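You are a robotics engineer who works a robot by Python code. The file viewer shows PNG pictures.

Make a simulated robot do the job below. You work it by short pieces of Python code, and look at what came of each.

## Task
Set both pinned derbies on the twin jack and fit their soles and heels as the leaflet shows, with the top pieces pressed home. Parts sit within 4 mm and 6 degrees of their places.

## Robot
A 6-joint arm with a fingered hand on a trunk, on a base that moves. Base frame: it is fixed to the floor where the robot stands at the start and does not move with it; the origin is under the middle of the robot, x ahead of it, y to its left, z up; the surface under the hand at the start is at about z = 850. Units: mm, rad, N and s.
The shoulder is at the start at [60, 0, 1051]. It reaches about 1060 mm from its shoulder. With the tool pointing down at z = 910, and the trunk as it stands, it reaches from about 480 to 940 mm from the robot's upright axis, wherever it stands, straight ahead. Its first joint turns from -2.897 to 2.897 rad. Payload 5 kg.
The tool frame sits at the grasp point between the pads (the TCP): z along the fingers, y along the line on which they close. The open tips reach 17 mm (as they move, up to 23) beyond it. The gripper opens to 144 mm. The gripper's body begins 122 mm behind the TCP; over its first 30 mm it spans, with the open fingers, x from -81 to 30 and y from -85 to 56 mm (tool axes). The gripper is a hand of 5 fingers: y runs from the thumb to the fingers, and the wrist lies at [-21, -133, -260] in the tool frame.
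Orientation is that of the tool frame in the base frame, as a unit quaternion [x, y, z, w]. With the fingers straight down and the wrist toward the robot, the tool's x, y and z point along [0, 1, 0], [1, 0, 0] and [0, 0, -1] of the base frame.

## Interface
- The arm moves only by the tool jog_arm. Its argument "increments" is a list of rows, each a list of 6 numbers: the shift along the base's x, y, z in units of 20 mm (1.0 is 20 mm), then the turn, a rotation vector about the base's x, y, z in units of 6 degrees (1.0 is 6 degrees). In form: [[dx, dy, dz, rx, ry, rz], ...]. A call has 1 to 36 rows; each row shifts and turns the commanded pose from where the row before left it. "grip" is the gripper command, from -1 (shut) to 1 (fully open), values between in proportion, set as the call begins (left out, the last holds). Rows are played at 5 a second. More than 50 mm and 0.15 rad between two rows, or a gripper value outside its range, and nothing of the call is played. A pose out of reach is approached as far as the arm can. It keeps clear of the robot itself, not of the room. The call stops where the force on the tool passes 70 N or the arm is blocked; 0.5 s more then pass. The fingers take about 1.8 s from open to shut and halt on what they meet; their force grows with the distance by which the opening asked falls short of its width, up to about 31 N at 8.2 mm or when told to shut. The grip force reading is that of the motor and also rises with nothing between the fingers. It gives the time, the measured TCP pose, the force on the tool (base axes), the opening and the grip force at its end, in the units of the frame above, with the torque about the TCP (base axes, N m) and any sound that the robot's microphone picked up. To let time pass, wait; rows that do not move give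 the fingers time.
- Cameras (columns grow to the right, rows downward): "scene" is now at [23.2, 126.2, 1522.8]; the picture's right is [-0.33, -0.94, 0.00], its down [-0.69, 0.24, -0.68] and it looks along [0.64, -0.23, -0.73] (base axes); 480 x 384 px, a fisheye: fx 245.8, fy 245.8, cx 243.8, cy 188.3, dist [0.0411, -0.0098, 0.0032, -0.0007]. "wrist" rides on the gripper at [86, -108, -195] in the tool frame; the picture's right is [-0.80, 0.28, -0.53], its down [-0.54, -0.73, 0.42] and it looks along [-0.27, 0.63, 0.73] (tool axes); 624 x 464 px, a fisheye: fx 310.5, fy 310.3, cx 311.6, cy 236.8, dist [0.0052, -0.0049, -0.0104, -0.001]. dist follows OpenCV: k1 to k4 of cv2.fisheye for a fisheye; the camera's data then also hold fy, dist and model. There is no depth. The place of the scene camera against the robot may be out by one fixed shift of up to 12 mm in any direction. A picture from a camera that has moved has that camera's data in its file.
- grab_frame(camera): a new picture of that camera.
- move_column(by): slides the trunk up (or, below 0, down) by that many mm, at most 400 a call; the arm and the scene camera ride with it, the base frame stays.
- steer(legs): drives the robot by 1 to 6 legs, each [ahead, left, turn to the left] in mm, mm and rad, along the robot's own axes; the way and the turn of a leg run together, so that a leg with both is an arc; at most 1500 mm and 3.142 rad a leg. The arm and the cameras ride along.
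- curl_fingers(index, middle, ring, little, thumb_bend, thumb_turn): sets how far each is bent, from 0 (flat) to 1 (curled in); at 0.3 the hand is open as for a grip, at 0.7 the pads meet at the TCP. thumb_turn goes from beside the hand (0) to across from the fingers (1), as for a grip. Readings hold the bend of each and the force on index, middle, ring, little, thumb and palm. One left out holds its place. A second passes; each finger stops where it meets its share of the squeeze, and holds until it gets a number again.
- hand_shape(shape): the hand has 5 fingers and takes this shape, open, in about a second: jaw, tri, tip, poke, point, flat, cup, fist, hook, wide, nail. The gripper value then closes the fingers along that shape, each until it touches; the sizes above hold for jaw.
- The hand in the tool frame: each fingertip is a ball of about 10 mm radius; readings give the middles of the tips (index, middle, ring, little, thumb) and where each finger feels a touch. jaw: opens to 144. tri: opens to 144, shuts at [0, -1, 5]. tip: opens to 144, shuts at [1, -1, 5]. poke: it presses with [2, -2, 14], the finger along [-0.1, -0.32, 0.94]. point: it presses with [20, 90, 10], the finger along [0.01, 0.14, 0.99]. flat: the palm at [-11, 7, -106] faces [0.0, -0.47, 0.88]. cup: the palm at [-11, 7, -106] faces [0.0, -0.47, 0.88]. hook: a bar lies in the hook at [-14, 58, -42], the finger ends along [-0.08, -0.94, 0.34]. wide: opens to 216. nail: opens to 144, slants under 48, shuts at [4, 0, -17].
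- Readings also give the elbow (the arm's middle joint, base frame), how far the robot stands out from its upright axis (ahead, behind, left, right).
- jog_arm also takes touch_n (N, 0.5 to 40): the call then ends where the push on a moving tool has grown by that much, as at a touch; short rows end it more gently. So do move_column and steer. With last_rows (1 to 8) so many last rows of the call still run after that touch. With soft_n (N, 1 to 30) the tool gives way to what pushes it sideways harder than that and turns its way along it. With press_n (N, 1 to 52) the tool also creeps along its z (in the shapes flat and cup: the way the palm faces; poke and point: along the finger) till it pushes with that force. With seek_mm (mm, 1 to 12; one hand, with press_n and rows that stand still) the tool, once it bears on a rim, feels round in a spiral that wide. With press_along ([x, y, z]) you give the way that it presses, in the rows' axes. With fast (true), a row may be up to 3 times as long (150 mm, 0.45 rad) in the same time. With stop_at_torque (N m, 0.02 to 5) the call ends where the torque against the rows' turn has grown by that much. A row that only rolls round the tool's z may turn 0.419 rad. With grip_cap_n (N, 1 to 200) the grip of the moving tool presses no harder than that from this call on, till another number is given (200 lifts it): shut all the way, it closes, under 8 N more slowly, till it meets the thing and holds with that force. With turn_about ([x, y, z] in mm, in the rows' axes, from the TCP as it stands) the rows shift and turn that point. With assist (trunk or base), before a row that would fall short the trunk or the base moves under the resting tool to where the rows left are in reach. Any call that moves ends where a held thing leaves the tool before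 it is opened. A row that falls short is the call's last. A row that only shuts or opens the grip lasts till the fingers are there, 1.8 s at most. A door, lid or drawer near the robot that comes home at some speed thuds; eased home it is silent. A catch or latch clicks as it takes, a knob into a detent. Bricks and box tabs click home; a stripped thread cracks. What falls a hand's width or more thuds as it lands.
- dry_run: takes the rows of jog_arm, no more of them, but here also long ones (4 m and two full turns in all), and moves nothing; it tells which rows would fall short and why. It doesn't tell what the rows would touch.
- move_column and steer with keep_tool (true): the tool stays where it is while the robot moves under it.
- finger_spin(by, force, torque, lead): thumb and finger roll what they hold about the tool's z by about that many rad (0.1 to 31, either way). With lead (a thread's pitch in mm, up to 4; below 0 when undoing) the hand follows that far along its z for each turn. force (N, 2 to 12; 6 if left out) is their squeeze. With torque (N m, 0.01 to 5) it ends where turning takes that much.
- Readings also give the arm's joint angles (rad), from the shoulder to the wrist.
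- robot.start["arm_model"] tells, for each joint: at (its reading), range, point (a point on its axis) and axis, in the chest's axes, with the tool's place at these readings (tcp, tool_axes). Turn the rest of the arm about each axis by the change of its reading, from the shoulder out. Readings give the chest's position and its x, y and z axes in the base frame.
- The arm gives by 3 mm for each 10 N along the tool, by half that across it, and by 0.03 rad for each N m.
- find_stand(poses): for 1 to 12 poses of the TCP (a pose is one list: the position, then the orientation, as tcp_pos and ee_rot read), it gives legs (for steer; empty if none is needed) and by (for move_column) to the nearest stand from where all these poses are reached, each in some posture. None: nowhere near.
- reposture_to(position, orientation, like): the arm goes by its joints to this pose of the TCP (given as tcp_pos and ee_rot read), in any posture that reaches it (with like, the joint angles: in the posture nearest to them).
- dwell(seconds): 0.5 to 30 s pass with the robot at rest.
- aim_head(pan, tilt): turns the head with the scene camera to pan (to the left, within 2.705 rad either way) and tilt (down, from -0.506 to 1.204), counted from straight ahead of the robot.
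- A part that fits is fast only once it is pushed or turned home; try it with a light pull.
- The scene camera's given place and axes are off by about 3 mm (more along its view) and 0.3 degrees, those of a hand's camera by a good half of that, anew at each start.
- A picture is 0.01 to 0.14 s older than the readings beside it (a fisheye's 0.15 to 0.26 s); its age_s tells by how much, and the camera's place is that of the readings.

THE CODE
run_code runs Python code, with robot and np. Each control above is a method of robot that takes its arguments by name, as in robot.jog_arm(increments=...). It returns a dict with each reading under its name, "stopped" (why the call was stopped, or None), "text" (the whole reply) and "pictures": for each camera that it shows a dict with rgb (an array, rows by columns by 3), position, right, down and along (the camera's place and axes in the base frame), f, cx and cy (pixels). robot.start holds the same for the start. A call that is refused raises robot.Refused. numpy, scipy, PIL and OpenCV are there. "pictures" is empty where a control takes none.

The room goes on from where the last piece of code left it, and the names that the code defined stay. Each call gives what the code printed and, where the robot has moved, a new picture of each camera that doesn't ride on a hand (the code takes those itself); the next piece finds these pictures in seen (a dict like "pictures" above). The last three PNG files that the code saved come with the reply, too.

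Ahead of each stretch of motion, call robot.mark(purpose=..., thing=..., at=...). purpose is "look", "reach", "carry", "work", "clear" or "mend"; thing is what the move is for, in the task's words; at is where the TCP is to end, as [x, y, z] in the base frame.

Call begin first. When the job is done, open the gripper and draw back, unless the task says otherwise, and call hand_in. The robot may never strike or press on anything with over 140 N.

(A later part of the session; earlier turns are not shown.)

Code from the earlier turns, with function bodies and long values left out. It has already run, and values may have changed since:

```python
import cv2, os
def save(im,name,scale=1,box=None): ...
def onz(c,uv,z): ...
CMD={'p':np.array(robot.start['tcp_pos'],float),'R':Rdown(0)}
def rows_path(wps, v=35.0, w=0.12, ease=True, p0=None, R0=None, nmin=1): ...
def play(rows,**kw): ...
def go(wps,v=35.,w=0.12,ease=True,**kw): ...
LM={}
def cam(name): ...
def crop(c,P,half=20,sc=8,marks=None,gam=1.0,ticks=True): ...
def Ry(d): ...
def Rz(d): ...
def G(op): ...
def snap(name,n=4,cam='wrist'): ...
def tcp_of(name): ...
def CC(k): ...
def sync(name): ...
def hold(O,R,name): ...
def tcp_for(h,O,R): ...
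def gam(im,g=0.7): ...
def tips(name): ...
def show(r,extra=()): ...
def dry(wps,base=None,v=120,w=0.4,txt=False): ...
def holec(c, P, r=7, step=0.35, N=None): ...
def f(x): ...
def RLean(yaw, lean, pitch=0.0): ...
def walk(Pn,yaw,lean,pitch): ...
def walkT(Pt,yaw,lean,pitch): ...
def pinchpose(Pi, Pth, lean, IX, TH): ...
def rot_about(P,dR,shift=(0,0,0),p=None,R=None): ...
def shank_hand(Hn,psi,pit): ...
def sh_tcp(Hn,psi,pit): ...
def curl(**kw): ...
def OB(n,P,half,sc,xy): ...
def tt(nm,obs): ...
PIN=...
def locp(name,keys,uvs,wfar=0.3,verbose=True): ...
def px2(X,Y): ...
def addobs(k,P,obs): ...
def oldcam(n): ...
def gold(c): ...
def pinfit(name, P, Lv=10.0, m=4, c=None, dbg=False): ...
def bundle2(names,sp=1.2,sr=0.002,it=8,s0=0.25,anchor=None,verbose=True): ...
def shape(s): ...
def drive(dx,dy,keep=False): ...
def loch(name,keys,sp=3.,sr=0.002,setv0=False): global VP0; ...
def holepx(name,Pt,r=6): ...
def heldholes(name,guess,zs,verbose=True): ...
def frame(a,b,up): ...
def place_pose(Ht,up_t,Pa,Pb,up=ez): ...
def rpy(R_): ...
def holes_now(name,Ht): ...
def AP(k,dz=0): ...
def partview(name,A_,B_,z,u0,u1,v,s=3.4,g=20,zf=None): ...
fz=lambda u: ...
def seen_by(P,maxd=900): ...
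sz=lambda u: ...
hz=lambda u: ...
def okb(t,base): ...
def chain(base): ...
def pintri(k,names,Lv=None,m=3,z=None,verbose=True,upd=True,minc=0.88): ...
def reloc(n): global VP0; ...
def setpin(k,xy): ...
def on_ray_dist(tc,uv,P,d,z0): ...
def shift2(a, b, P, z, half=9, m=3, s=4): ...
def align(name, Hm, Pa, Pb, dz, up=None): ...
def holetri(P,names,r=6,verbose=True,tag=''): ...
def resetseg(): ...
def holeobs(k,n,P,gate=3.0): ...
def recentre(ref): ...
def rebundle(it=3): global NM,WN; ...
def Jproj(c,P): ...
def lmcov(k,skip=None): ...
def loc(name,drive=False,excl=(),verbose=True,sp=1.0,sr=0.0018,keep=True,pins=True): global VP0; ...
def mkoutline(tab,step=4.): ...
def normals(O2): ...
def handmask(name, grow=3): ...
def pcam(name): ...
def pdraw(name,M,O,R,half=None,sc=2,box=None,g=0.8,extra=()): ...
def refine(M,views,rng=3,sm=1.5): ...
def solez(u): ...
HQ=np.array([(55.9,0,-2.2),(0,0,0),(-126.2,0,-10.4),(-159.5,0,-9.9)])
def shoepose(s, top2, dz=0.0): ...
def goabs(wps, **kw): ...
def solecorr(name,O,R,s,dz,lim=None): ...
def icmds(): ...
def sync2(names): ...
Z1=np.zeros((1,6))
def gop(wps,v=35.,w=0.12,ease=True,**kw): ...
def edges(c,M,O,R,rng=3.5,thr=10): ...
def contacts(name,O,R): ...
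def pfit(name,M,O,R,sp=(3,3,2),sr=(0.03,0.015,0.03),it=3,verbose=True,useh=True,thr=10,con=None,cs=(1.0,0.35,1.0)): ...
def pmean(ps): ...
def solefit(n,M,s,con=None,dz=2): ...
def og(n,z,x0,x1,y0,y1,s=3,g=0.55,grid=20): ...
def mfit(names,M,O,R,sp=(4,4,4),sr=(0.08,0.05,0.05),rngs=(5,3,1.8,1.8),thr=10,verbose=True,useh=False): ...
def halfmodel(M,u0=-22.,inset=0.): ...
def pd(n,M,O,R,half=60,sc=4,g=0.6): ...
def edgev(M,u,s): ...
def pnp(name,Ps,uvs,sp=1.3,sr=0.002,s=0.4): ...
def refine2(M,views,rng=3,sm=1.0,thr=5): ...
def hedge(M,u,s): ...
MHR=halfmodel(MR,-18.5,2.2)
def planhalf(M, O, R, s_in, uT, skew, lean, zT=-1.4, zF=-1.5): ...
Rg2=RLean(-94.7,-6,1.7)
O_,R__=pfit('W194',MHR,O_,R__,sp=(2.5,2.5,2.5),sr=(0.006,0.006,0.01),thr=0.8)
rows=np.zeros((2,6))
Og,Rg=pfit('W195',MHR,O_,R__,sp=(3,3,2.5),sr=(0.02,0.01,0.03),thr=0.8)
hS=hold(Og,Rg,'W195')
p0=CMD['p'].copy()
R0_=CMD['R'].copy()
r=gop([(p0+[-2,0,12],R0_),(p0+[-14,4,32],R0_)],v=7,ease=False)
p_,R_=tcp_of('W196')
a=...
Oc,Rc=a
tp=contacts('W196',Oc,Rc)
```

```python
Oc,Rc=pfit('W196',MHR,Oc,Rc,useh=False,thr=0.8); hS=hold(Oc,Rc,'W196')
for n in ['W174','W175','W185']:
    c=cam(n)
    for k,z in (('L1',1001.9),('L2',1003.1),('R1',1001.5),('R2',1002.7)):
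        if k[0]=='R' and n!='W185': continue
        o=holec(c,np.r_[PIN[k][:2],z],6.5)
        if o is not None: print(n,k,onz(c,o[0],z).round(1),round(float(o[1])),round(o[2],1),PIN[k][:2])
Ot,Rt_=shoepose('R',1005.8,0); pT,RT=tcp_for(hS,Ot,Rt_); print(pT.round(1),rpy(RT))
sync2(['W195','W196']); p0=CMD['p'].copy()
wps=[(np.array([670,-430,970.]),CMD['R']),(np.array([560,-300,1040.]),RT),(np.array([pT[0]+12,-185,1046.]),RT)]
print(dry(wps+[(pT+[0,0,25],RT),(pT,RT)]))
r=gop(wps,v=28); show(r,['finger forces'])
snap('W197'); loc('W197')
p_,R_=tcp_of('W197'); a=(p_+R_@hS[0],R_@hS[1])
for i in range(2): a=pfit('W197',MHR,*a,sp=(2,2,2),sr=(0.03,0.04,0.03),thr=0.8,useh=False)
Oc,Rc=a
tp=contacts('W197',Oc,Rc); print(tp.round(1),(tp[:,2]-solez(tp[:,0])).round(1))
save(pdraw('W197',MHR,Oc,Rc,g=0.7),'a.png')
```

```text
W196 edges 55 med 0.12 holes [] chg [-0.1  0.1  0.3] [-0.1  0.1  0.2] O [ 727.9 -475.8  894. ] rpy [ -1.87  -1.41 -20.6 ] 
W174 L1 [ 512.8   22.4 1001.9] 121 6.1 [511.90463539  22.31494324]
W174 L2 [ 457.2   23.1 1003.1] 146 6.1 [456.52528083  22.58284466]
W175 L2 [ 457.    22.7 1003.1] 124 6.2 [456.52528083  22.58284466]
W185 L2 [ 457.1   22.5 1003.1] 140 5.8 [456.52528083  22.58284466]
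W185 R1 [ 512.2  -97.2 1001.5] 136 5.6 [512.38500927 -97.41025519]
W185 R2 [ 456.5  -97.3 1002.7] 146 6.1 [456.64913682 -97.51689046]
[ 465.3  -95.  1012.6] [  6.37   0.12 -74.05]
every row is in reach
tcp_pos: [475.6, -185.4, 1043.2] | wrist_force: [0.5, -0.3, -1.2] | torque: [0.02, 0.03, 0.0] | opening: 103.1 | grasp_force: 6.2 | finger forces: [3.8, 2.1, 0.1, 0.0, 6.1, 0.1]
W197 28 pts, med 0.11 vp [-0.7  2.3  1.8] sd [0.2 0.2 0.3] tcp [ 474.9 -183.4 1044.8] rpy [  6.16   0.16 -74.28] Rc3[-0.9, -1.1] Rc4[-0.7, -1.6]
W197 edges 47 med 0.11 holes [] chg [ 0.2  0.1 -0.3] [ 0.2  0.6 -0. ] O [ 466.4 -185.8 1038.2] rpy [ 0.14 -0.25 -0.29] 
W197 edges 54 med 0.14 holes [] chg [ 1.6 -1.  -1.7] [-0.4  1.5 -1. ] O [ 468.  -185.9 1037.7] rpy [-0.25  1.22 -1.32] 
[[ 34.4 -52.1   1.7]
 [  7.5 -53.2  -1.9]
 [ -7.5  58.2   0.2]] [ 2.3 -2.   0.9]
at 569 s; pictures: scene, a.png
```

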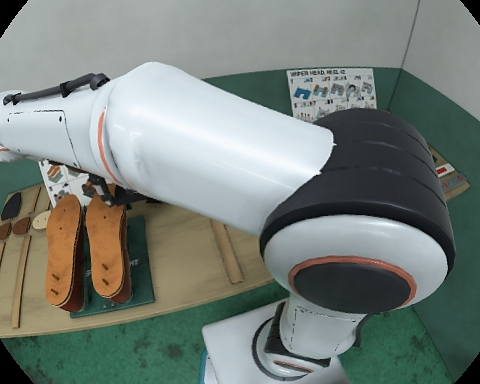

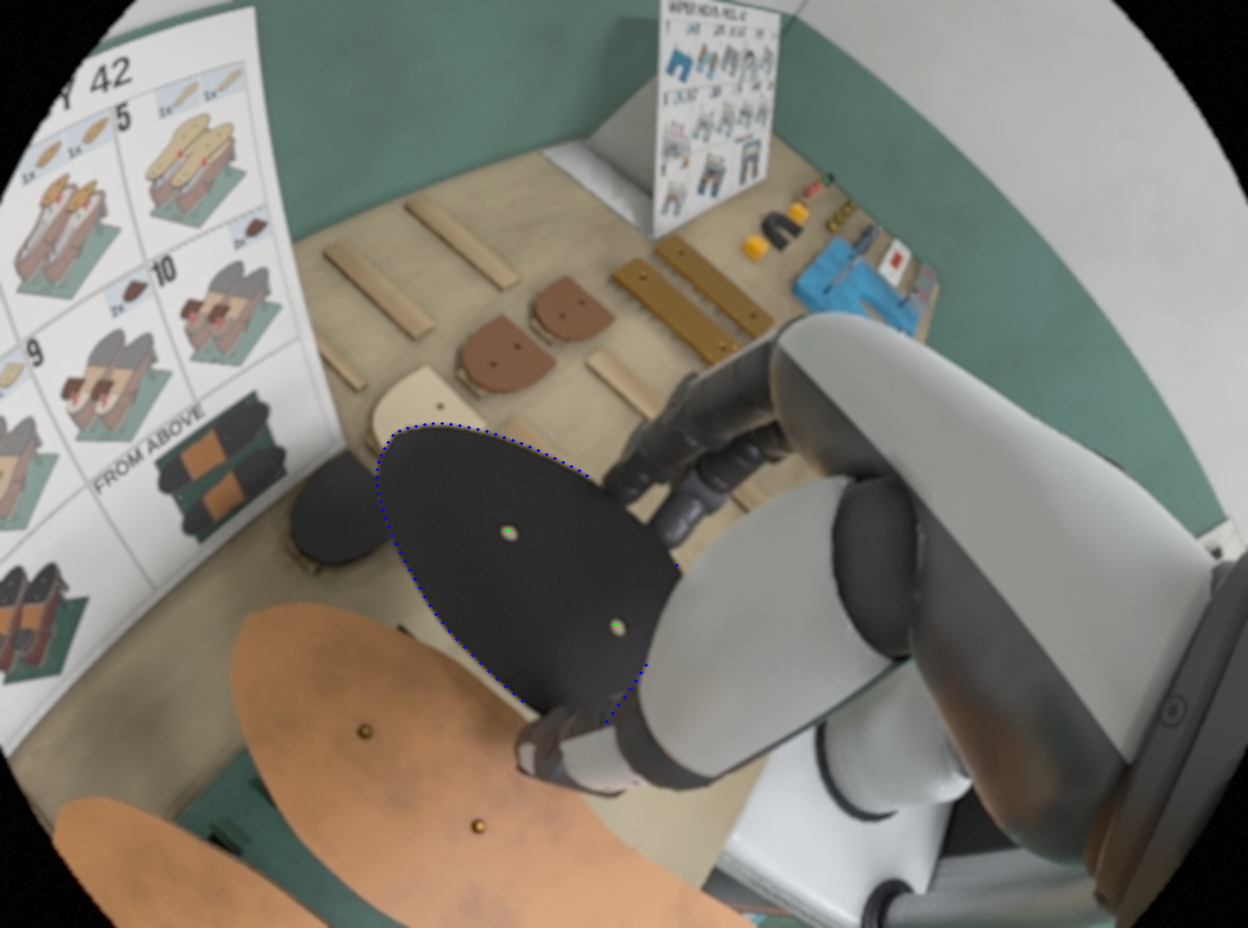

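```python
MHRs=dict(MHR); MHRs['holes']=[HQ[0]-[0,0,1.5],HQ[1]-[0,0,1.5]]; MHRs['gam']=1.6
for n in ['W196','W197']:
    p_,R_=tcp_of(n); a=pfit(n,MHRs,p_+R_@hS[0],R_@hS[1],sp=(1.5,1.5,1.5),sr=(0.02,0.02,0.02),thr=3)
    h_=hold(*a,n); tp=contacts(n,*a); print(h_[0].round(1),(h_[0]+h_[1]@HQ[0]).round(1),(tp[:,2]-solez(tp[:,0])).round(1))
Oc,Rc=a
c=cam('W197')
for k,z in (('R1',1001.5),('R2',1002.7)):
    o=holec(c,np.r_[PIN[k][:2],z],6.5); print(k,onz(c,o[0],z).round(1),PIN[k][:2])
save(np.hstack([crop(c,np.r_[PIN[k][:2],1002.],half=12,sc=14,marks=[(np.r_[PIN[k][:2],1002.],(0,255,0)),(AP(k),(255,0,0))]) for k in ['R1','R2']]+[crop(c,Oc+Rc@q,half=12,sc=14,marks=[(Oc+Rc@q,(0,255,0))]) for q in MHRs['holes']]),'b.png')
save(pd('W197',MHRs,Oc,Rc,half=95,sc=5),'a.png')
```

```text
W196 edges 53 med 0.11 holes [[0.2, 0.4], [-0.2, -0.1]] chg [0.3 0.  0.5] [ 0.6  0.8 -0.4] O [ 728.2 -475.5  895.1] rpy [ -1.29  -0.59 -21.05] 
[-9.2 -0.3  4.6] [43.9 15.5 12.5] [ 0.8 -2.9 -1.5]
W197 edges 47 med 0.1 holes [[0.0, 0.5], [-0.1, 0.0]] chg [ 0.3  0.  -0.1] [ 0.6  1.2 -0.2] O [ 466.5 -185.7 1038.9] rpy [ 0.59  0.33 -0.51] 
[-9.2 -0.1  4.9] [43.9 15.5 13.1] [ 1.3 -2.6 -1.3]
R1 [ 512.5  -96.1 1001.5] [512.38500927 -97.41025519]
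R2 [ 457.1  -95.6 1002.7] [456.64913682 -97.51689046]
at 569 s; pictures: b.png, a.png
```

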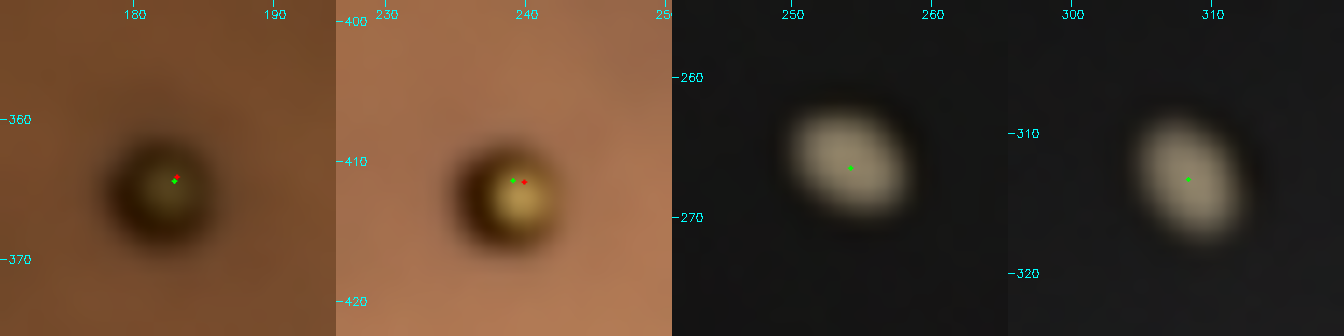

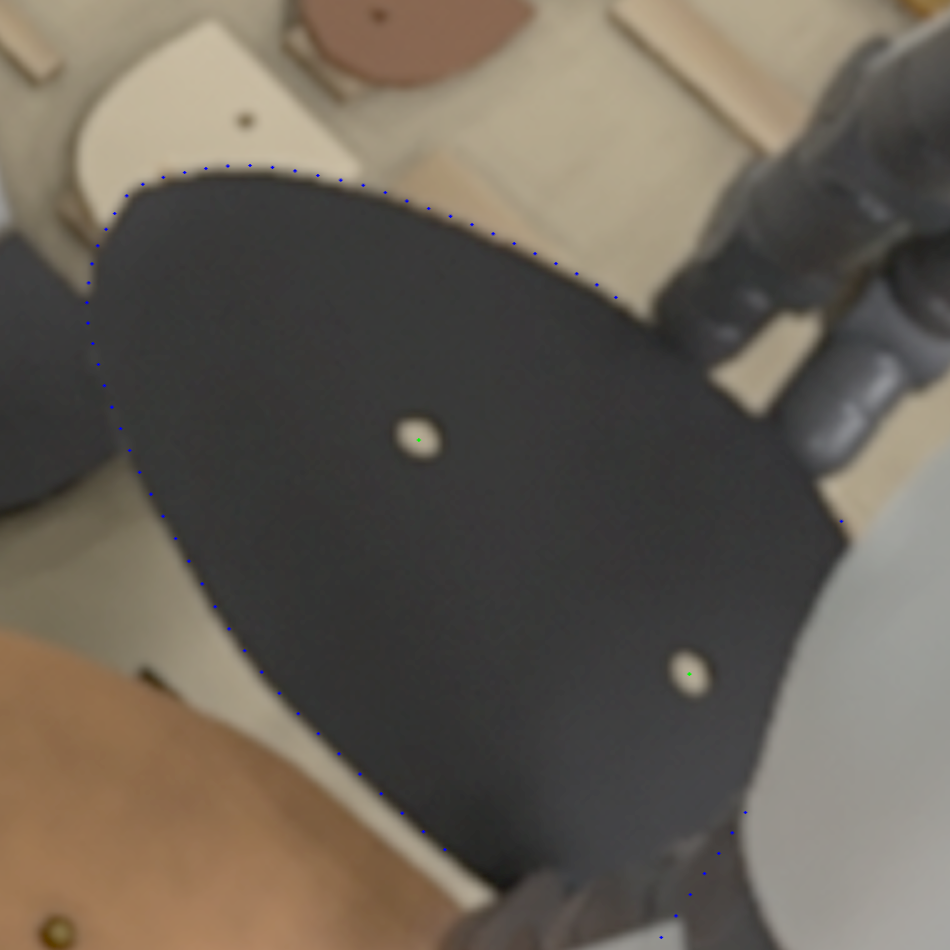

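```python
hS=hold(Oc,Rc,'W197'); sync('W197')
Oh,Rh=shoepose('R',1005.8,14); Oh=Oh+[0.1,0.8,0]; Rh=Rh@Ry(0.3); pH,RH=tcp_for(hS,Oh,Rh); print(pH.round(1),rpy(RH))
r=gop([(pH+[2,-12,14],RH),(pH+[0,0,6],RH),(pH,RH)],v=20); show(r,['finger forces'])
snap('W198'); loc('W198')
def halffit(n,M):
    p_,R_=tcp_of(n); a=pfit(n,M,p_+R_@hS[0],R_@hS[1],sp=(1.5,1.5,1.5),sr=(0.02,0.02,0.02),thr=3)
    tp=contacts(n,*a); print('holes',(a[0]+HQ[:2]@a[1].T).round(1).tolist(),'balls',(tp[:,2]-solez(tp[:,0])).round(1))
    c=cam(n); save(pdraw(n,M,*a,g=0.7),'a.png')
    save(np.hstack([crop(c,a[0]+a[1]@q,half=12,sc=14,gam=0.6) for q in M['holes']]),'b.png')
    return a
Oc,Rc=halffit('W198',MHRs)
c=cam('W198')
for k,z in (('L1',1001.9),('L2',1003.1)):
    o=holec(c,np.r_[PIN[k][:2],z],6.5)
    if o is not None: print(k,onz(c,o[0],z).round(1),PIN[k][:2])
```

```text
[ 465.   -94.3 1025.8] [  7.03  -0.71 -73.83]
tcp_pos: [465.3, -95.6, 1024.9] | wrist_force: [0.3, 0.2, 0.2] | torque: [-0.02, 0.06, -0.02] | opening: 103.1 | grasp_force: 6.0 | finger forces: [3.7, 2.0, 0.1, 0.0, 6.0, 0.1]
W198 39 pts, med 0.1 vp [-0.7 -0.4  4. ] sd [0.1 0.1 0.2] tcp [ 465.8  -95.3 1028.9] rpy [  6.82  -0.93 -73.81] Rc3[-0.7, -0.9] Rb3[0.6, -0.0] Rb4[0.7, 0.0] pR3[-0.8, 0.1] pR4[0.5, 0.1]
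W198 edges 42 med 0.14 holes [[-0.8, 1.0], [-0.1, -0.0]] chg [0.1 0.4 0.6] [ 0.1  0.8 -0.1] O [ 457.7  -97.2 1024.2] rpy [-0.16  0.16 -0.17] 
holes [[513.6, -97.3, 1021.8], [457.7, -97.2, 1024.2]] balls [ 0.7 -3.6 -2.7]
L1 [ 512.5   22.9 1001.9] [511.90463539  22.31494324]
L2 [ 457.3   23.9 1003.1] [456.52528083  22.58284466]
at 571 s; pictures: scene, a.png, b.png
```

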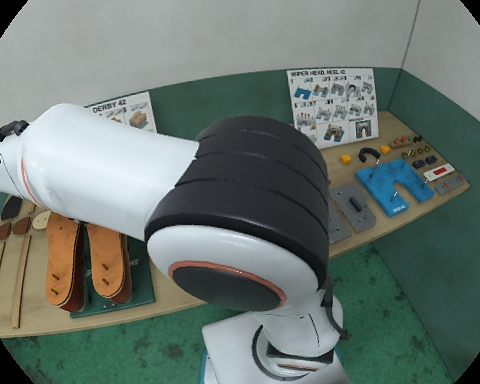

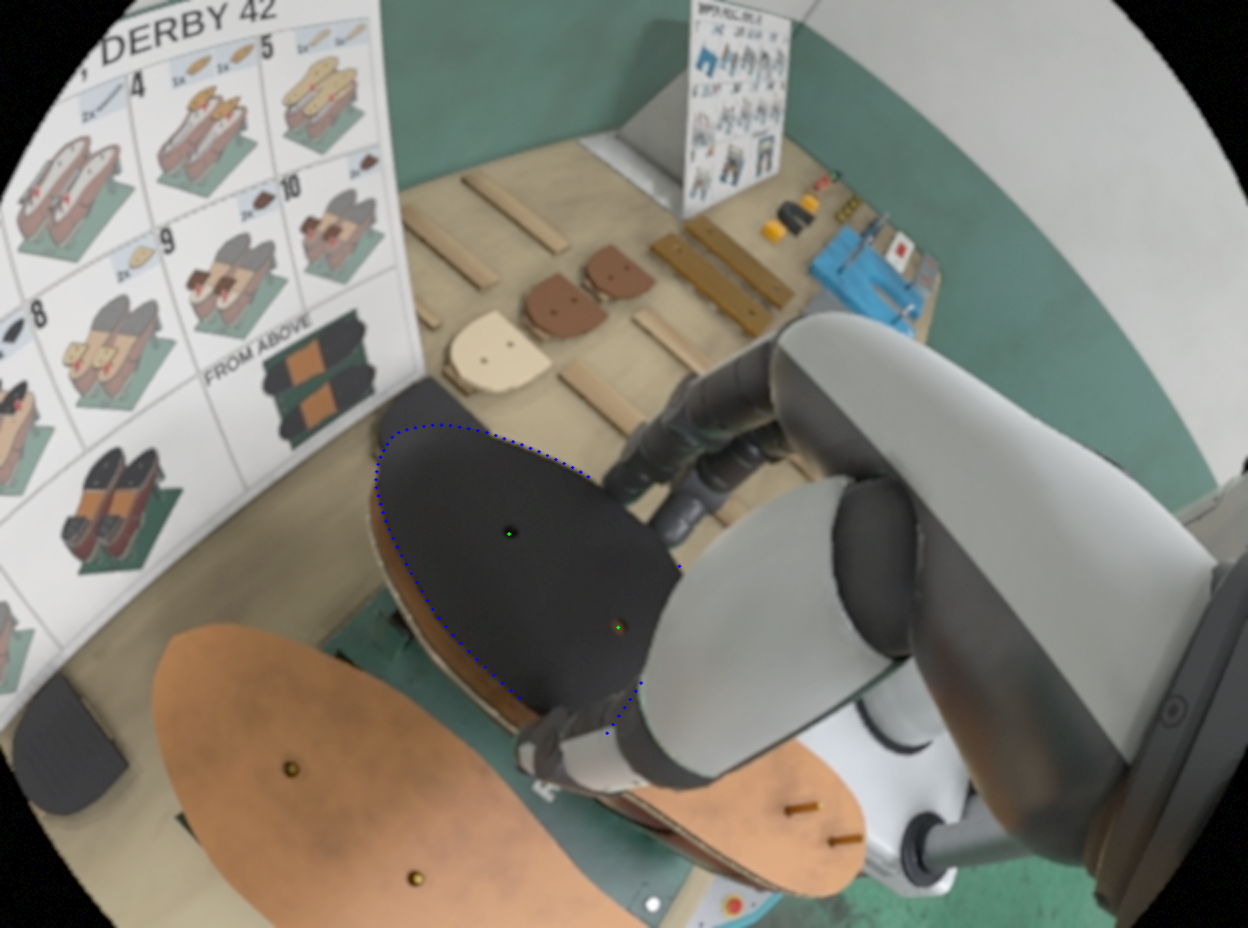

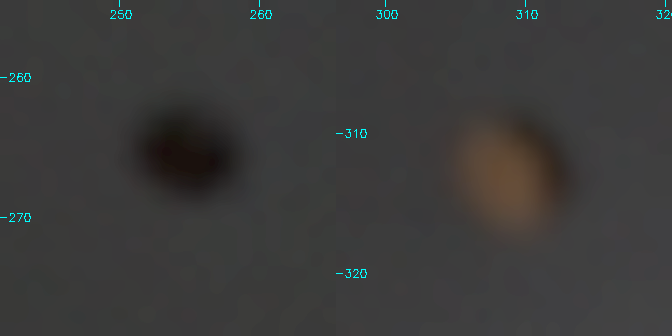

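```python
sync('W198'); p0=CMD['p'].copy(); R0_=CMD['R'].copy()
print((p0+R0_@hS[0]+HQ[:2]@(R0_@hS[1]).T).round(1))
pA=p0+[-1.1,0.5,-3]
r=go([(pA,R0_),(p0+[-1.1,0.5,-17],R0_)],v=2.5,ease=False,touch_n=2); show(r,['finger forces','touch'])
snap('W199'); loc('W199')
Oc,Rc=halffit('W199',MHRs)
p_,R_=tcp_of('W199'); print((p_+R_@hS[0]+HQ[:2]@(R_@hS[1]).T).round(1))
c=cam('W199')
for k,z in (('L1',1001.9),('L2',1003.1)):
    o=holec(c,np.r_[PIN[k][:2],z],6.5)
    if o is not None: print(k,onz(c,o[0],z).round(1),PIN[k][:2])
```

```text
[[ 513.5  -97.7 1021.3]
 [ 457.6  -97.7 1022.9]]
stopped: stopped in row 7: the force on the tool changed by as much as was asked; the commanded pose now lies on the row's line, as far along as the tool got | tcp_pos: [463.7, -94.5, 1013.6] | wrist_force: [0.5, -0.3, 0.9] | torque: [0.02, 0.02, 0.03] | opening: 102.4 | grasp_force: 5.2 | finger forces: [3.6, 2.0, 0.0, 0.0, 5.6, 0.1] | touch: [[12.5, 54.4, 7.7], [-13.8, 47.1, 8.9], None, None, [1.1, -47.6, 8.4]]
W199 38 pts, med 0.11 vp [ 0.8 -0.2  0.8] sd [0.1 0.1 0.2] tcp [ 465.1  -94.9 1014.6] rpy [  6.74  -0.65 -73.81] Rc3[-1.2, -0.9] pR3[-0.9, -0.3] pR4[0.8, -0.4]
W199 edges 42 med 0.25 holes [[-0.2, 1.2], [-1.4, 0.1]] chg [-0.   1.   0.8] [0.4 1.4 0.8] O [ 456.9  -96.9 1010.5] rpy [0.36 0.91 0.77] 
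holes [[512.7, -96.1, 1007.4], [456.9, -96.9, 1010.5]] balls [ 0.6 -3.9 -3.2]
[[ 512.8  -97.4 1006.9]
 [ 456.9  -97.3 1008.6]]
L1 [ 512.9   23.2 1001.9] [511.90463539  22.31494324]
L2 [ 457.5   24.1 1003.1] [456.52528083  22.58284466]
at 573 s; pictures: scene, a.png, b.png
```

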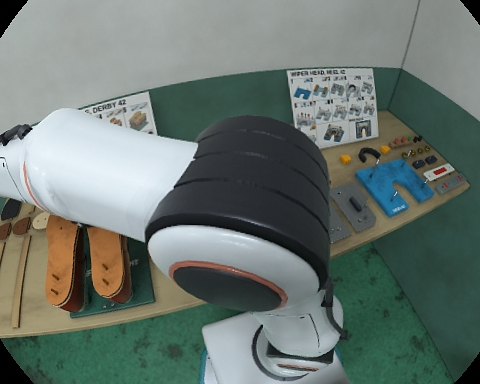

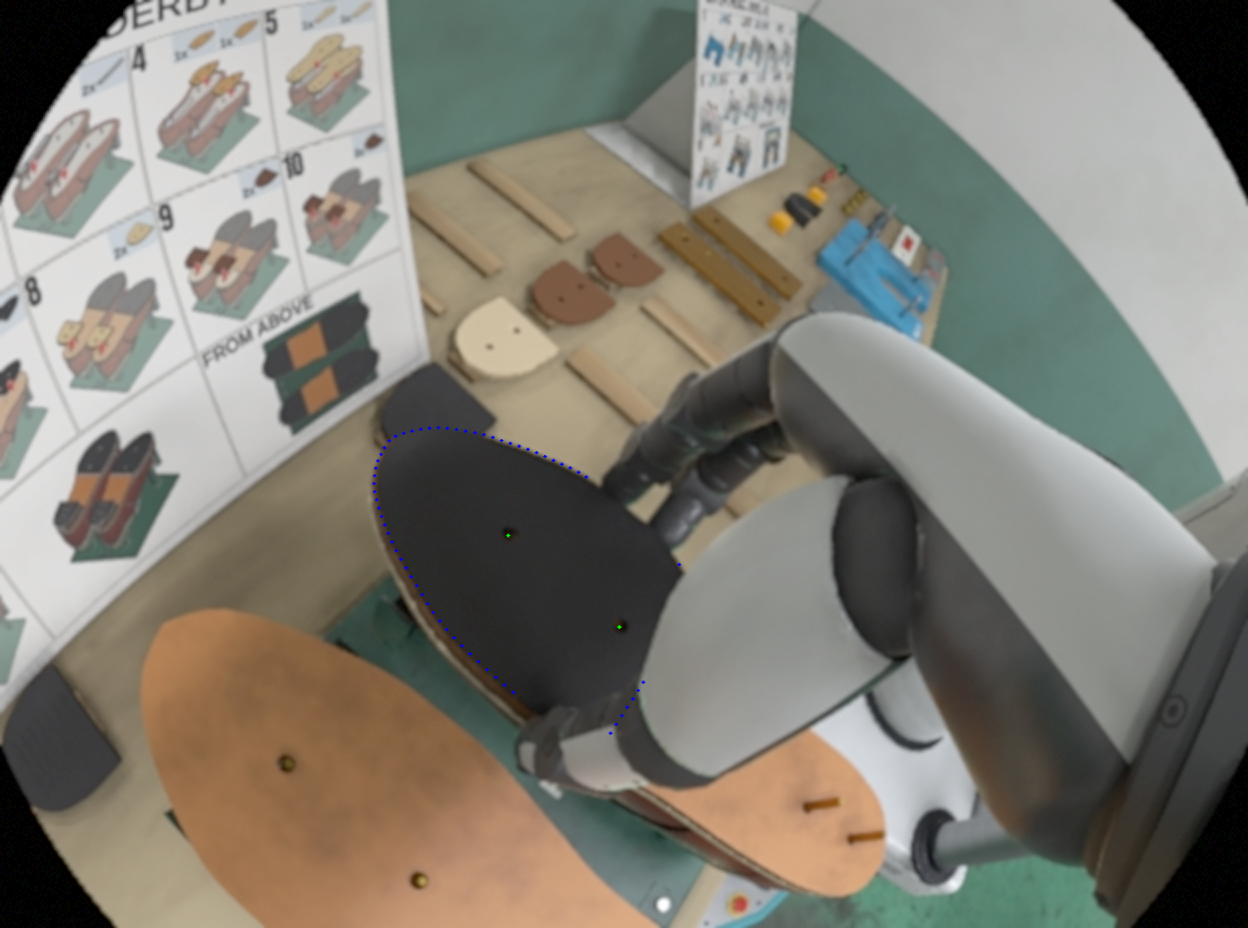

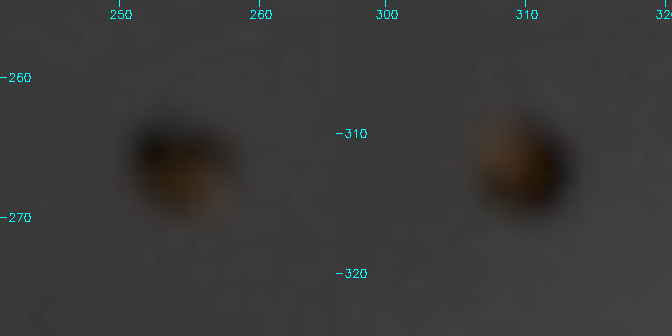

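```python
r=gop([(CMD['p']+[-0.2,0.6,-1.6],CMD['R'])],v=2); show(r,['finger forces','bend'])
b=r['bend']
pV=np.array([490,-60,1065.])
robot.mark(purpose='clear',thing='half sole on the right derby',at=pV.tolist())
r=curl(index=round(b[0]-0.035,3),middle=round(b[1]-0.035,3),thumb_bend=round(b[4]-0.018,3)); show(r,['finger forces','bend','fingertips'])
snap('W200'); loc('W200')
Ot,Rt_=shoepose('R',1005.8,0)
MHRd=dict(MHR); MHRd['gam']=1.6
a=pfit('W200',MHRd,Ot,Rt_,sp=(2,2,1),sr=(0.01,0.01,0.02),thr=3); print((a[0]+HQ[:2]@a[1].T).round(1))
save(pdraw('W200',MHRd,*a,g=0.7),'a.png'); c=cam('W200')
save(np.hstack([crop(c,a[0]+a[1]@q,half=12,sc=14,gam=0.6) for q in MHRd['holes']]),'b.png')
```

```text
tcp_pos: [464.7, -94.8, 1013.8] | wrist_force: [1.6, -0.9, 3.4] | torque: [0.01, 0.02, 0.04] | opening: 102.4 | grasp_force: 6.5 | finger forces: [3.6, 2.5, 0.0, 0.1, 6.1, 0.0] | bend: [0.41, 0.45, 0.95, 0.96, 0.39, 0.98]
tcp_pos: [464.2, -95.5, 1012.2] | wrist_force: [0.5, -2.1, -0.1] | torque: [0.0, -0.01, 0.02] | opening: 115.3 | grasp_force: 1.1 | finger forces: [0.0, 0.0, 0.0, 0.0, 1.9, 0.0] | bend: [0.37, 0.41, 0.95, 0.96, 0.38, 0.99] | fingertips: [[8.9, 68.1, 7.3], [-17.6, 60.6, 6.2], [-35.0, -10.2, -78.0], [-50.8, -10.9, -88.3], [0.8, -61.8, 5.0]]
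W200 35 pts, med 0.11 vp [-0.1 -0.6 -0. ] sd [0.1 0.1 0.3] tcp [ 464.3  -95.3 1012.5] rpy [  6.89  -0.73 -73.77] Rc3[-0.8, -1.0] pR3[-0.8, -0.2] pR4[1.3, -0.3]
W200 edges 50 med 0.26 holes [[0.1, 0.4], [0.0, -0.0]] chg [-1.   0.9 -0.2] [0.4 0.4 1.1] O [ 455.7  -97.4 1005.9] rpy [ 0.43 -0.66  1.05] 
[[ 511.6  -96.4 1004.4]
 [ 455.7  -97.4 1005.9]]
at 575 s; pictures: scene, a.png, b.png
```

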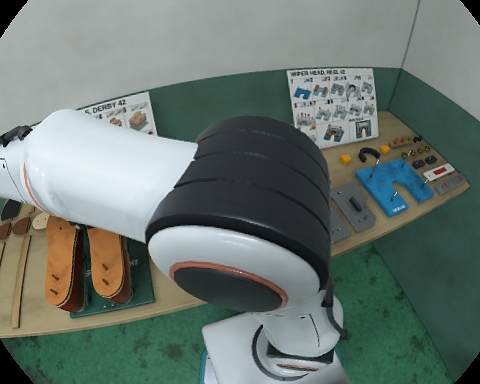

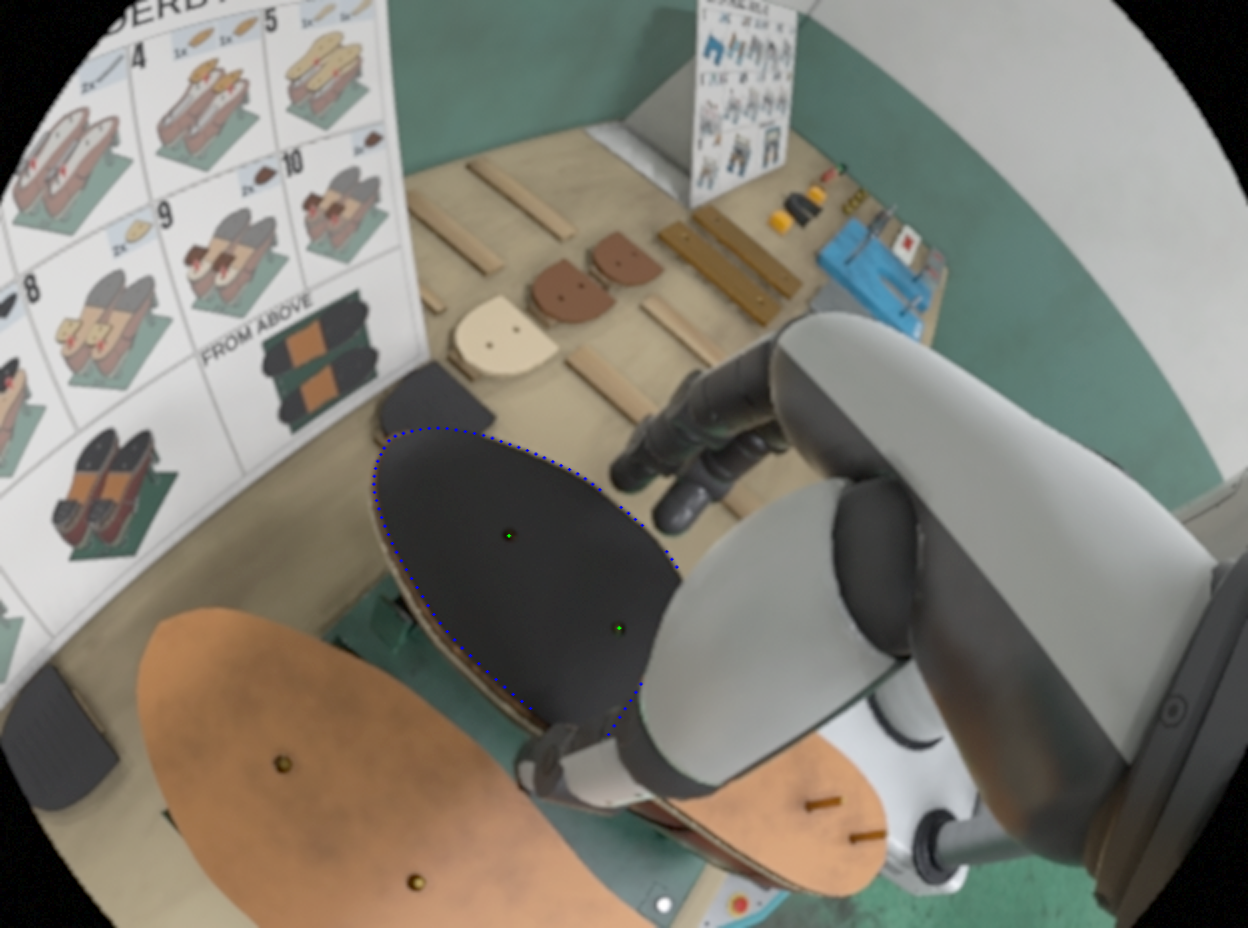

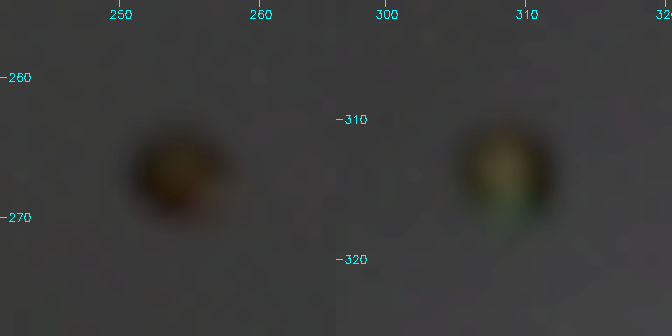

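```python
sync('W200'); p0=CMD['p'].copy(); R0_=CMD['R'].copy()
RhL_=RLean(-91,-7,1.5)
pV=np.array([500,-70,1065.])
r=gop([(p0+[0,-1.2,4],R0_),(p0+[0,-1.2,24],R0_),(pV,RLean(-84,-7,1))],v=16,grip=G(114),grip_cap_n=200) if False else None
rows=np.vstack([rows_path([(p0+[0,-1.2,5],R0_)],v=5),rows_path([(p0+[0,-1.2,24],R0_),(pV,RLean(-84,-7,1))],v=20,p0=p0+[0,-1.2,5],R0=R0_),Z1])
r=play(rows); show(r)
snap('W201'); loc('W201')
c=cam('W201')
for k,z in (('L1',1001.9),('L2',1003.1),('R1',1004.5),('R2',1005.7)):
    o=holec(c,np.r_[PIN[k][:2],z],6.5)
    if o is not None: print(k,onz(c,o[0],z).round(1),PIN[k][:2].round(1))
save(gam(cv2.resize(c['rgb'],None,fx=2,fy=2,interpolation=cv2.INTER_CUBIC),0.75),'a.png')
T_={'pick':(np.array([751,416,869.]),RhL_),'up':(np.array([720,400,930.]),RhL_),'place':(np.array([483,22,1012.]),RhL_),'hov':(np.array([490,80,1050.]),RhL_)}
for b in [(45,100),(45,150),(45,200)]: print(b,{k:okb([t],b) for k,t in T_.items()})
```

```text
tcp_pos: [500.8, -70.0, 1062.8] | wrist_force: [0.0, -0.1, -0.6] | torque: [-0.03, -0.03, -0.02] | opening: 124.9 | grasp_force: 0.2
W201 45 pts, med 0.11 vp [-1.  -0.5  1.1] sd [0.1 0.1 0.2] tcp [ 500.6  -70.6 1064.8] rpy [  7.09  -1.1  -83.8 ] Rc3[-1.0, -0.6] pR3[-0.5, -0.1]
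L1 [ 513.6   27.1 1001.9] [511.9  22.3]
L2 [ 458.1   26.4 1003.1] [456.5  22.6]
R1 [ 511.5  -96.  1004.5] [512.4 -97.4]
(45, 100) {'pick': 'ok', 'up': 'ok', 'place': 'ok', 'hov': 'ok'}
(45, 150) {'pick': 'ok', 'up': 'ok', 'place': 'ok', 'hov': 'ok'}
(45, 200) {'pick': 'ok', 'up': 'ok', 'place': 'ok', 'hov': 'ok'}
at 576 s; pictures: scene, a.png
```

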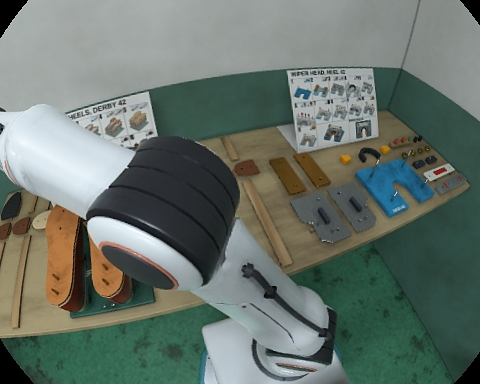

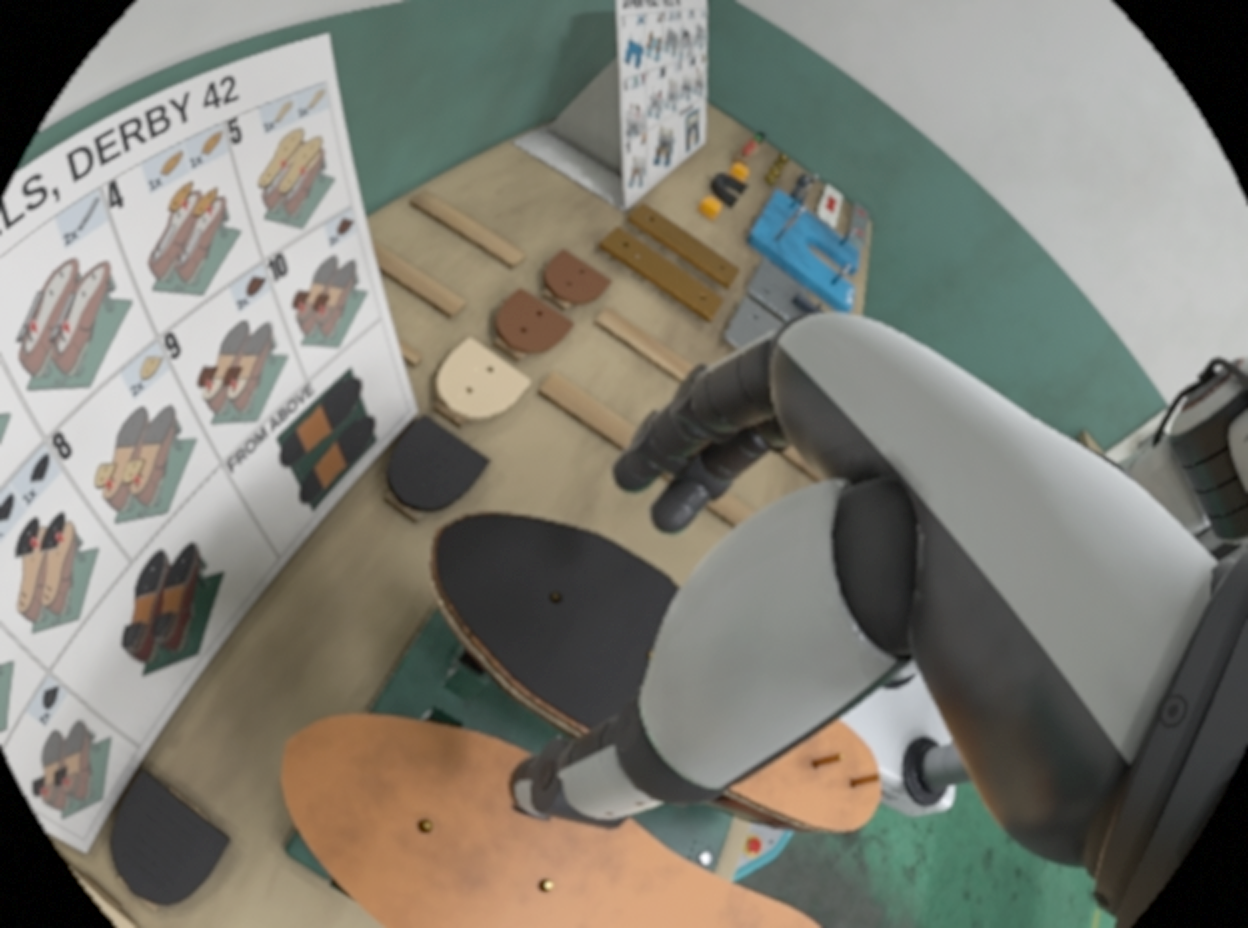

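```python
robot.mark(purpose='reach',thing='half sole for the left derby',at=[751,416,869])
r=drive(0,530); show(r,['robot x, y, heading'])
for k in ('Lh1','Lh2'): LM[k]['gone']=True
snap('W202'); loc('W202',drive=True,pins=False)
save(gam(cv2.resize(cam('W202')['rgb'],None,fx=2,fy=2,interpolation=cv2.INTER_CUBIC),0.8),'a.png')
```

```text
tcp_pos: [501.1, 459.1, 1065.4] | wrist_force: [-0.3, 0.4, -0.2] | torque: [0.01, 0.01, 0.01] | opening: 124.9 | grasp_force: 0.0 | robot x, y, heading: [45.3, 111.5, -0.001]
W202 57 pts, med 0.14 vp [-0.   1.1 -0.2] sd [0.3 0.2 0.4] tcp [ 500.8  460.1 1065.5] rpy [  7.02  -1.24 -84.09]
at 580 s; pictures: scene, a.png
```

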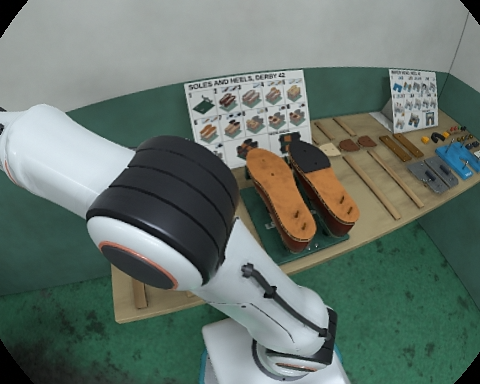

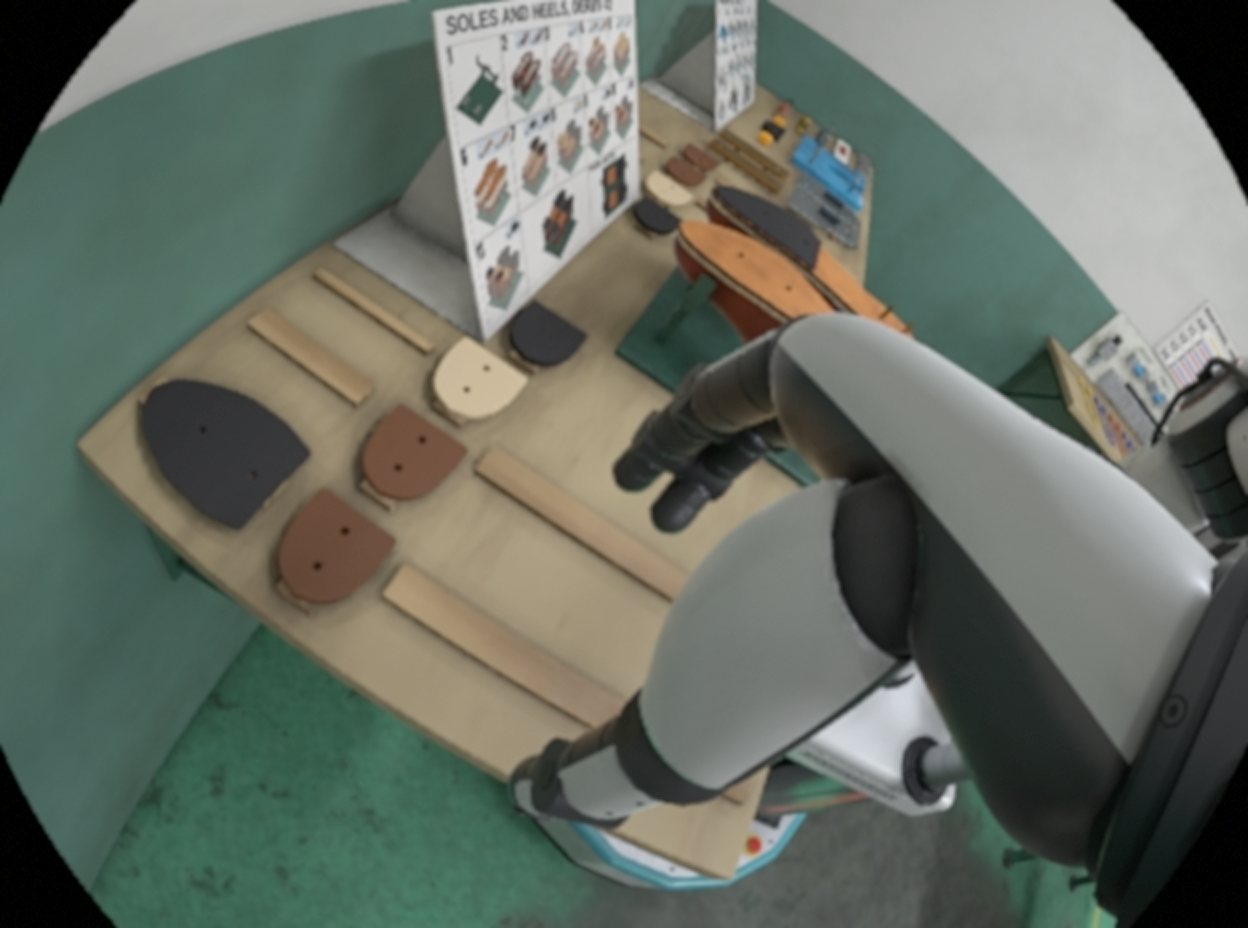

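```python
MHL=dict(MHR); MHL['out']=(MHR['out']*[1,-1])[::-1].copy(); MHL['gam']=1.8
OhL,RhL=mfit(['W202','W167','W168','W169'],MHL,np.array([724,415,863.5]),Ry(-3),sp=(3,3,2),sr=(0.02,0.02,0.03),thr=1.5,rngs=(4,3,2))
OhL,RhL=pfit('W202',MHL,OhL,RhL,sp=(1,1,1),sr=(0.01,0.01,0.01),thr=1.5)
print([(u,hedge(MHL,u,1).round(1),hedge(MHL,u,-1).round(1)) for u in (0,10,20,30,40,50)])
sync('W202'); pP=np.array([735,417,915.])
RhL_=RLean(-91,-7,1.2)
wps=[(np.array([640,435,990.]),RhL_),(pP,RhL_)]
print(dry(wps+[(np.array([751,416,869.]),RhL_)]))
r=gop(wps,v=35,grip=G(114),grip_cap_n=200); show(r,['fingertips'])
snap('W203'); loc('W203')
O1,R1_=pfit('W203',MHL,OhL,RhL,sp=(2,2,1.5),sr=(0.01,0.01,0.02),thr=1.5)
save(pdraw('W203',MHL,O1,R1_,g=0.6),'a.png')
```

```text
[('W202', 76, np.float64(0.26)), ('W167', 74, np.float64(0.19)), ('W168', 55, np.float64(0.21)), ('W169', 51, np.float64(0.15))] O [723.1 415.9 865.8] rpy [ 0.39 -3.53 -1.74]
W202 edges 92 med 0.22 holes [[-0.3, -0.0], [-0.7, 0.4]] chg [-0.5  0.5 -0.2] [-0.8  0.2 -0.1] O [722.6 416.5 865.7] rpy [-0.42 -3.29 -1.83] 
[(0, np.float64(44.0), np.float64(-48.3)), (10, np.float64(46.7), np.float64(-48.9)), (20, np.float64(46.5), np.float64(-49.1)), (30, np.float64(46.5), np.float64(-48.7)), (40, np.float64(46.7), np.float64(-48.0)), (50, np.float64(46.3), np.float64(-46.5))]
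every row is in reach
tcp_pos: [732.8, 417.5, 916.4] | wrist_force: [-0.5, 0.5, 0.1] | torque: [0.01, 0.0, -0.02] | opening: 112.9 | grasp_force: 0.0 | fingertips: [[12.3, 67.6, 4.6], [-10.9, 66.7, 5.3], [-35.5, -9.1, -78.8], [-51.4, -11.4, -87.7], [0.4, -68.0, 3.9]]
W203 few landmarks [] tcp [733.1 418.8 914.9]
W203 edges 85 med 0.28 holes [[0.9, -0.5], [0.2, 0.1]] chg [-1.1  1.3 -1.2] [-0.4 -0.4 -0. ] O [721.6 417.8 864.1] rpy [-0.78 -3.72 -1.87]
at 583 s; pictures: scene, a.png
```

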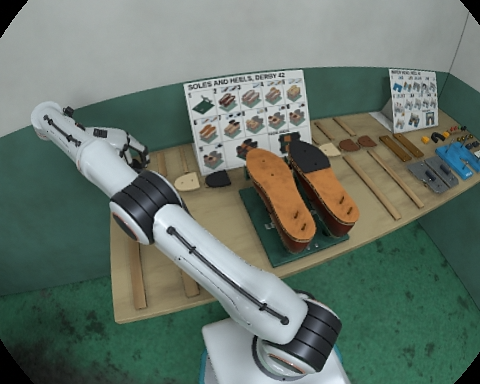

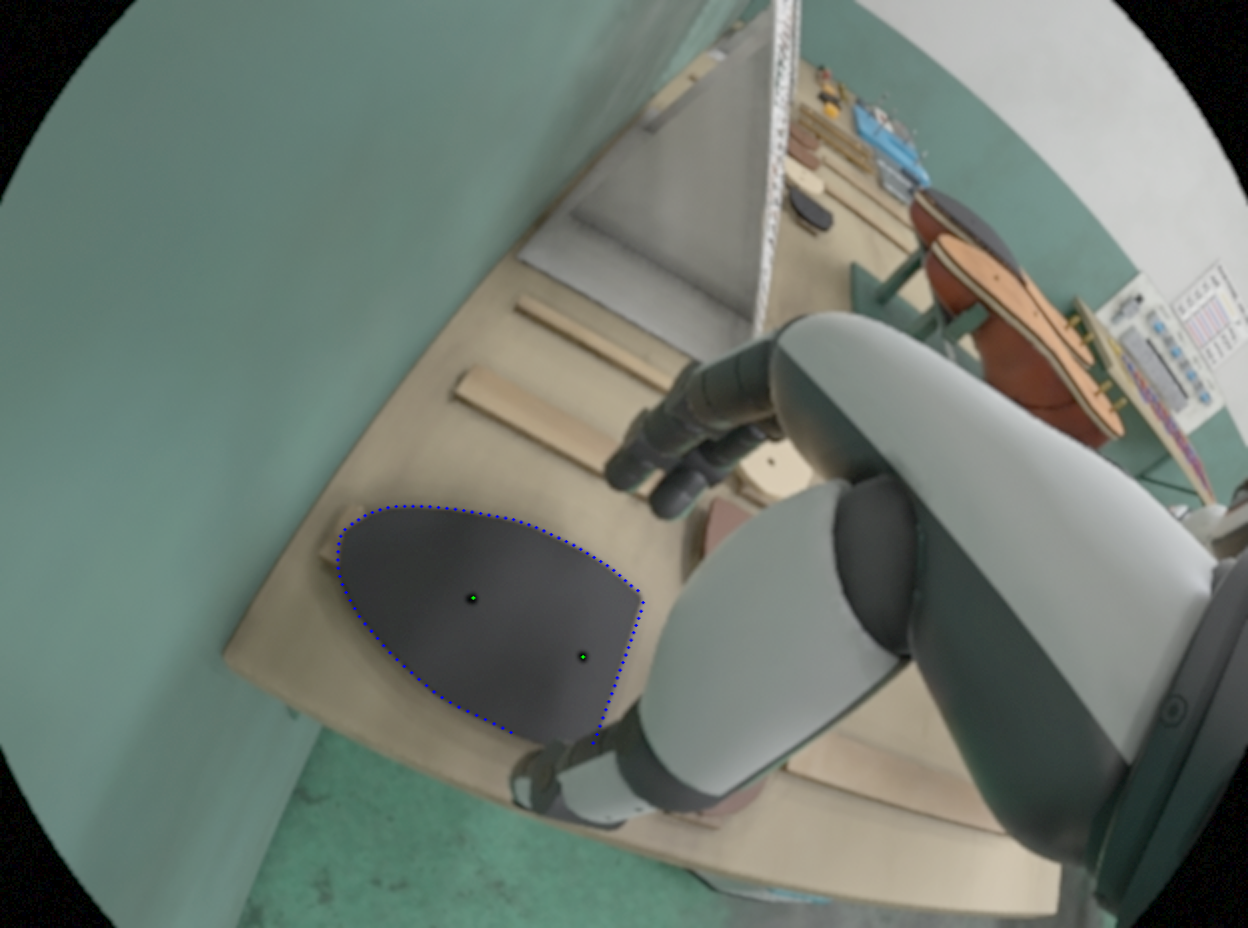

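```python
O1,R1_=mfit(['W202','W203'],MHL,O1,R1_,sp=(1,1,1),sr=(0.01,0.01,0.01),thr=1.5,rngs=(3,2))
# keep the holes as the reference and trace the outline
c=pcam('W203'); o2=holec(c,O1,6.5)[0]; o1=holec(c,O1+R1_@HQ[0],6.5)[0]
O0=onz(c,o2,864.0); P1=onz(c,o1,865.2); yw=np.degrees(np.arctan2(*(P1-O0)[[1,0]])); print(O0,P1,np.linalg.norm(P1-O0),yw)
OhL,RhL=O0,Rz(yw)@Ry(-3.5)
refine2(MHL,[('W203',OhL,RhL)],thr=1.5)
RhL_=RLean(yw-90,-7,0.5)
pG=OhL+RhL@np.array([26.5,(hedge(MHL,26,1)+hedge(MHL,26,-1))/2,0])+RhL_[:,1]*1.0; pG[2]=869.8; print(pG)
sync('W203')
r=go([(pG+[0,0,22],RhL_),(pG+[0,0,5],RhL_)],v=16); show(r)
r=gop([(pG,RhL_)],v=2.5,touch_n=2); show(r)
snap('W204'); loc('W204')
O_,R__=pfit('W204',MHL,OhL,RhL,sp=(2.5,2.5,2.5),sr=(0.006,0.006,0.01),thr=1.5)
tp=contacts('W204',O_,R__); print(tp.round(1),(tp[:,2]-solez(tp[:,0])).round(1))
save(pdraw('W204',MHL,O_,R__,g=0.6),'a.png')
```

```text
[('W202', 82, np.float64(0.64)), ('W203', 85, np.float64(0.34))] O [722.1 417.2 865. ] rpy [-0.26 -3.03 -1.64]
[721.80082638 417.81335051 864.        ] [778.00034743 416.63918335 865.2       ] 56.2245927910797 -1.196896978800305
[-2.  -1.5 -0.5  0.3  0.5  0.4  0.4  0.4  0.4  0.4  0.3  0.2  0.   0.
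  0.1  0.1 -0.  -0.   0.1  0.2  0.5  0.7  0.7  0.7  0.8  1.   1.2  1.2
  1.   0.9  0.9  0.8  0.8  0.9  1.1  1.   0.9  0.9  1.   1.1  1.2  1.2
  1.2  1.2  1.2  1.2  1.2  1.3  1.4  1.4  1.2  1.1  1.   0.9  0.8  0.6
  0.5  0.3 -0.2 -0.8 -1.1 -1.2 -1.2 -1.2 -0.9 -0.9 -0.9 -0.9 -1.  -1.1
 -1.2 -1.1 -1.  -1.1 -1.1 -1.1 -0.9 -0.7 -0.5 -0.3 -0.2 -0.2 -0.1 -0.1
  0.1  0.2  0.2  0.1  0.2  0.2  0.1  0.   0.   0.   0.   0.  -0.  -0.2
 -1.5]
refined 86 of 99
[748.19177605 414.68333762 869.8       ]
tcp_pos: [749.2, 410.8, 873.9] | wrist_force: [-0.2, 0.1, 0.7] | torque: [-0.02, -0.04, 0.0] | opening: 112.9 | grasp_force: 0.1
tcp_pos: [749.3, 411.7, 870.4] | wrist_force: [-0.2, -0.2, 0.7] | torque: [-0.01, 0.01, 0.02] | opening: 112.9 | grasp_force: 0.0
W204 few landmarks ['Lbb4'] tcp [749.3 413.1 869.6]
W204 edges 57 med 0.15 holes [[0.0, 0.2]] chg [ 1.4 -1.3 -0.8] [-0.   0.1 -0.1] O [723.2 416.6 863.3] rpy [-0.04 -3.42 -1.32] 
[[ 39.1 -70.5   1.5]
 [ 15.9 -69.7  -0.5]
 [ 27.1  65.    0.2]] [ 2.4 -0.7  0.2]
at 585 s; pictures: scene, a.png
```

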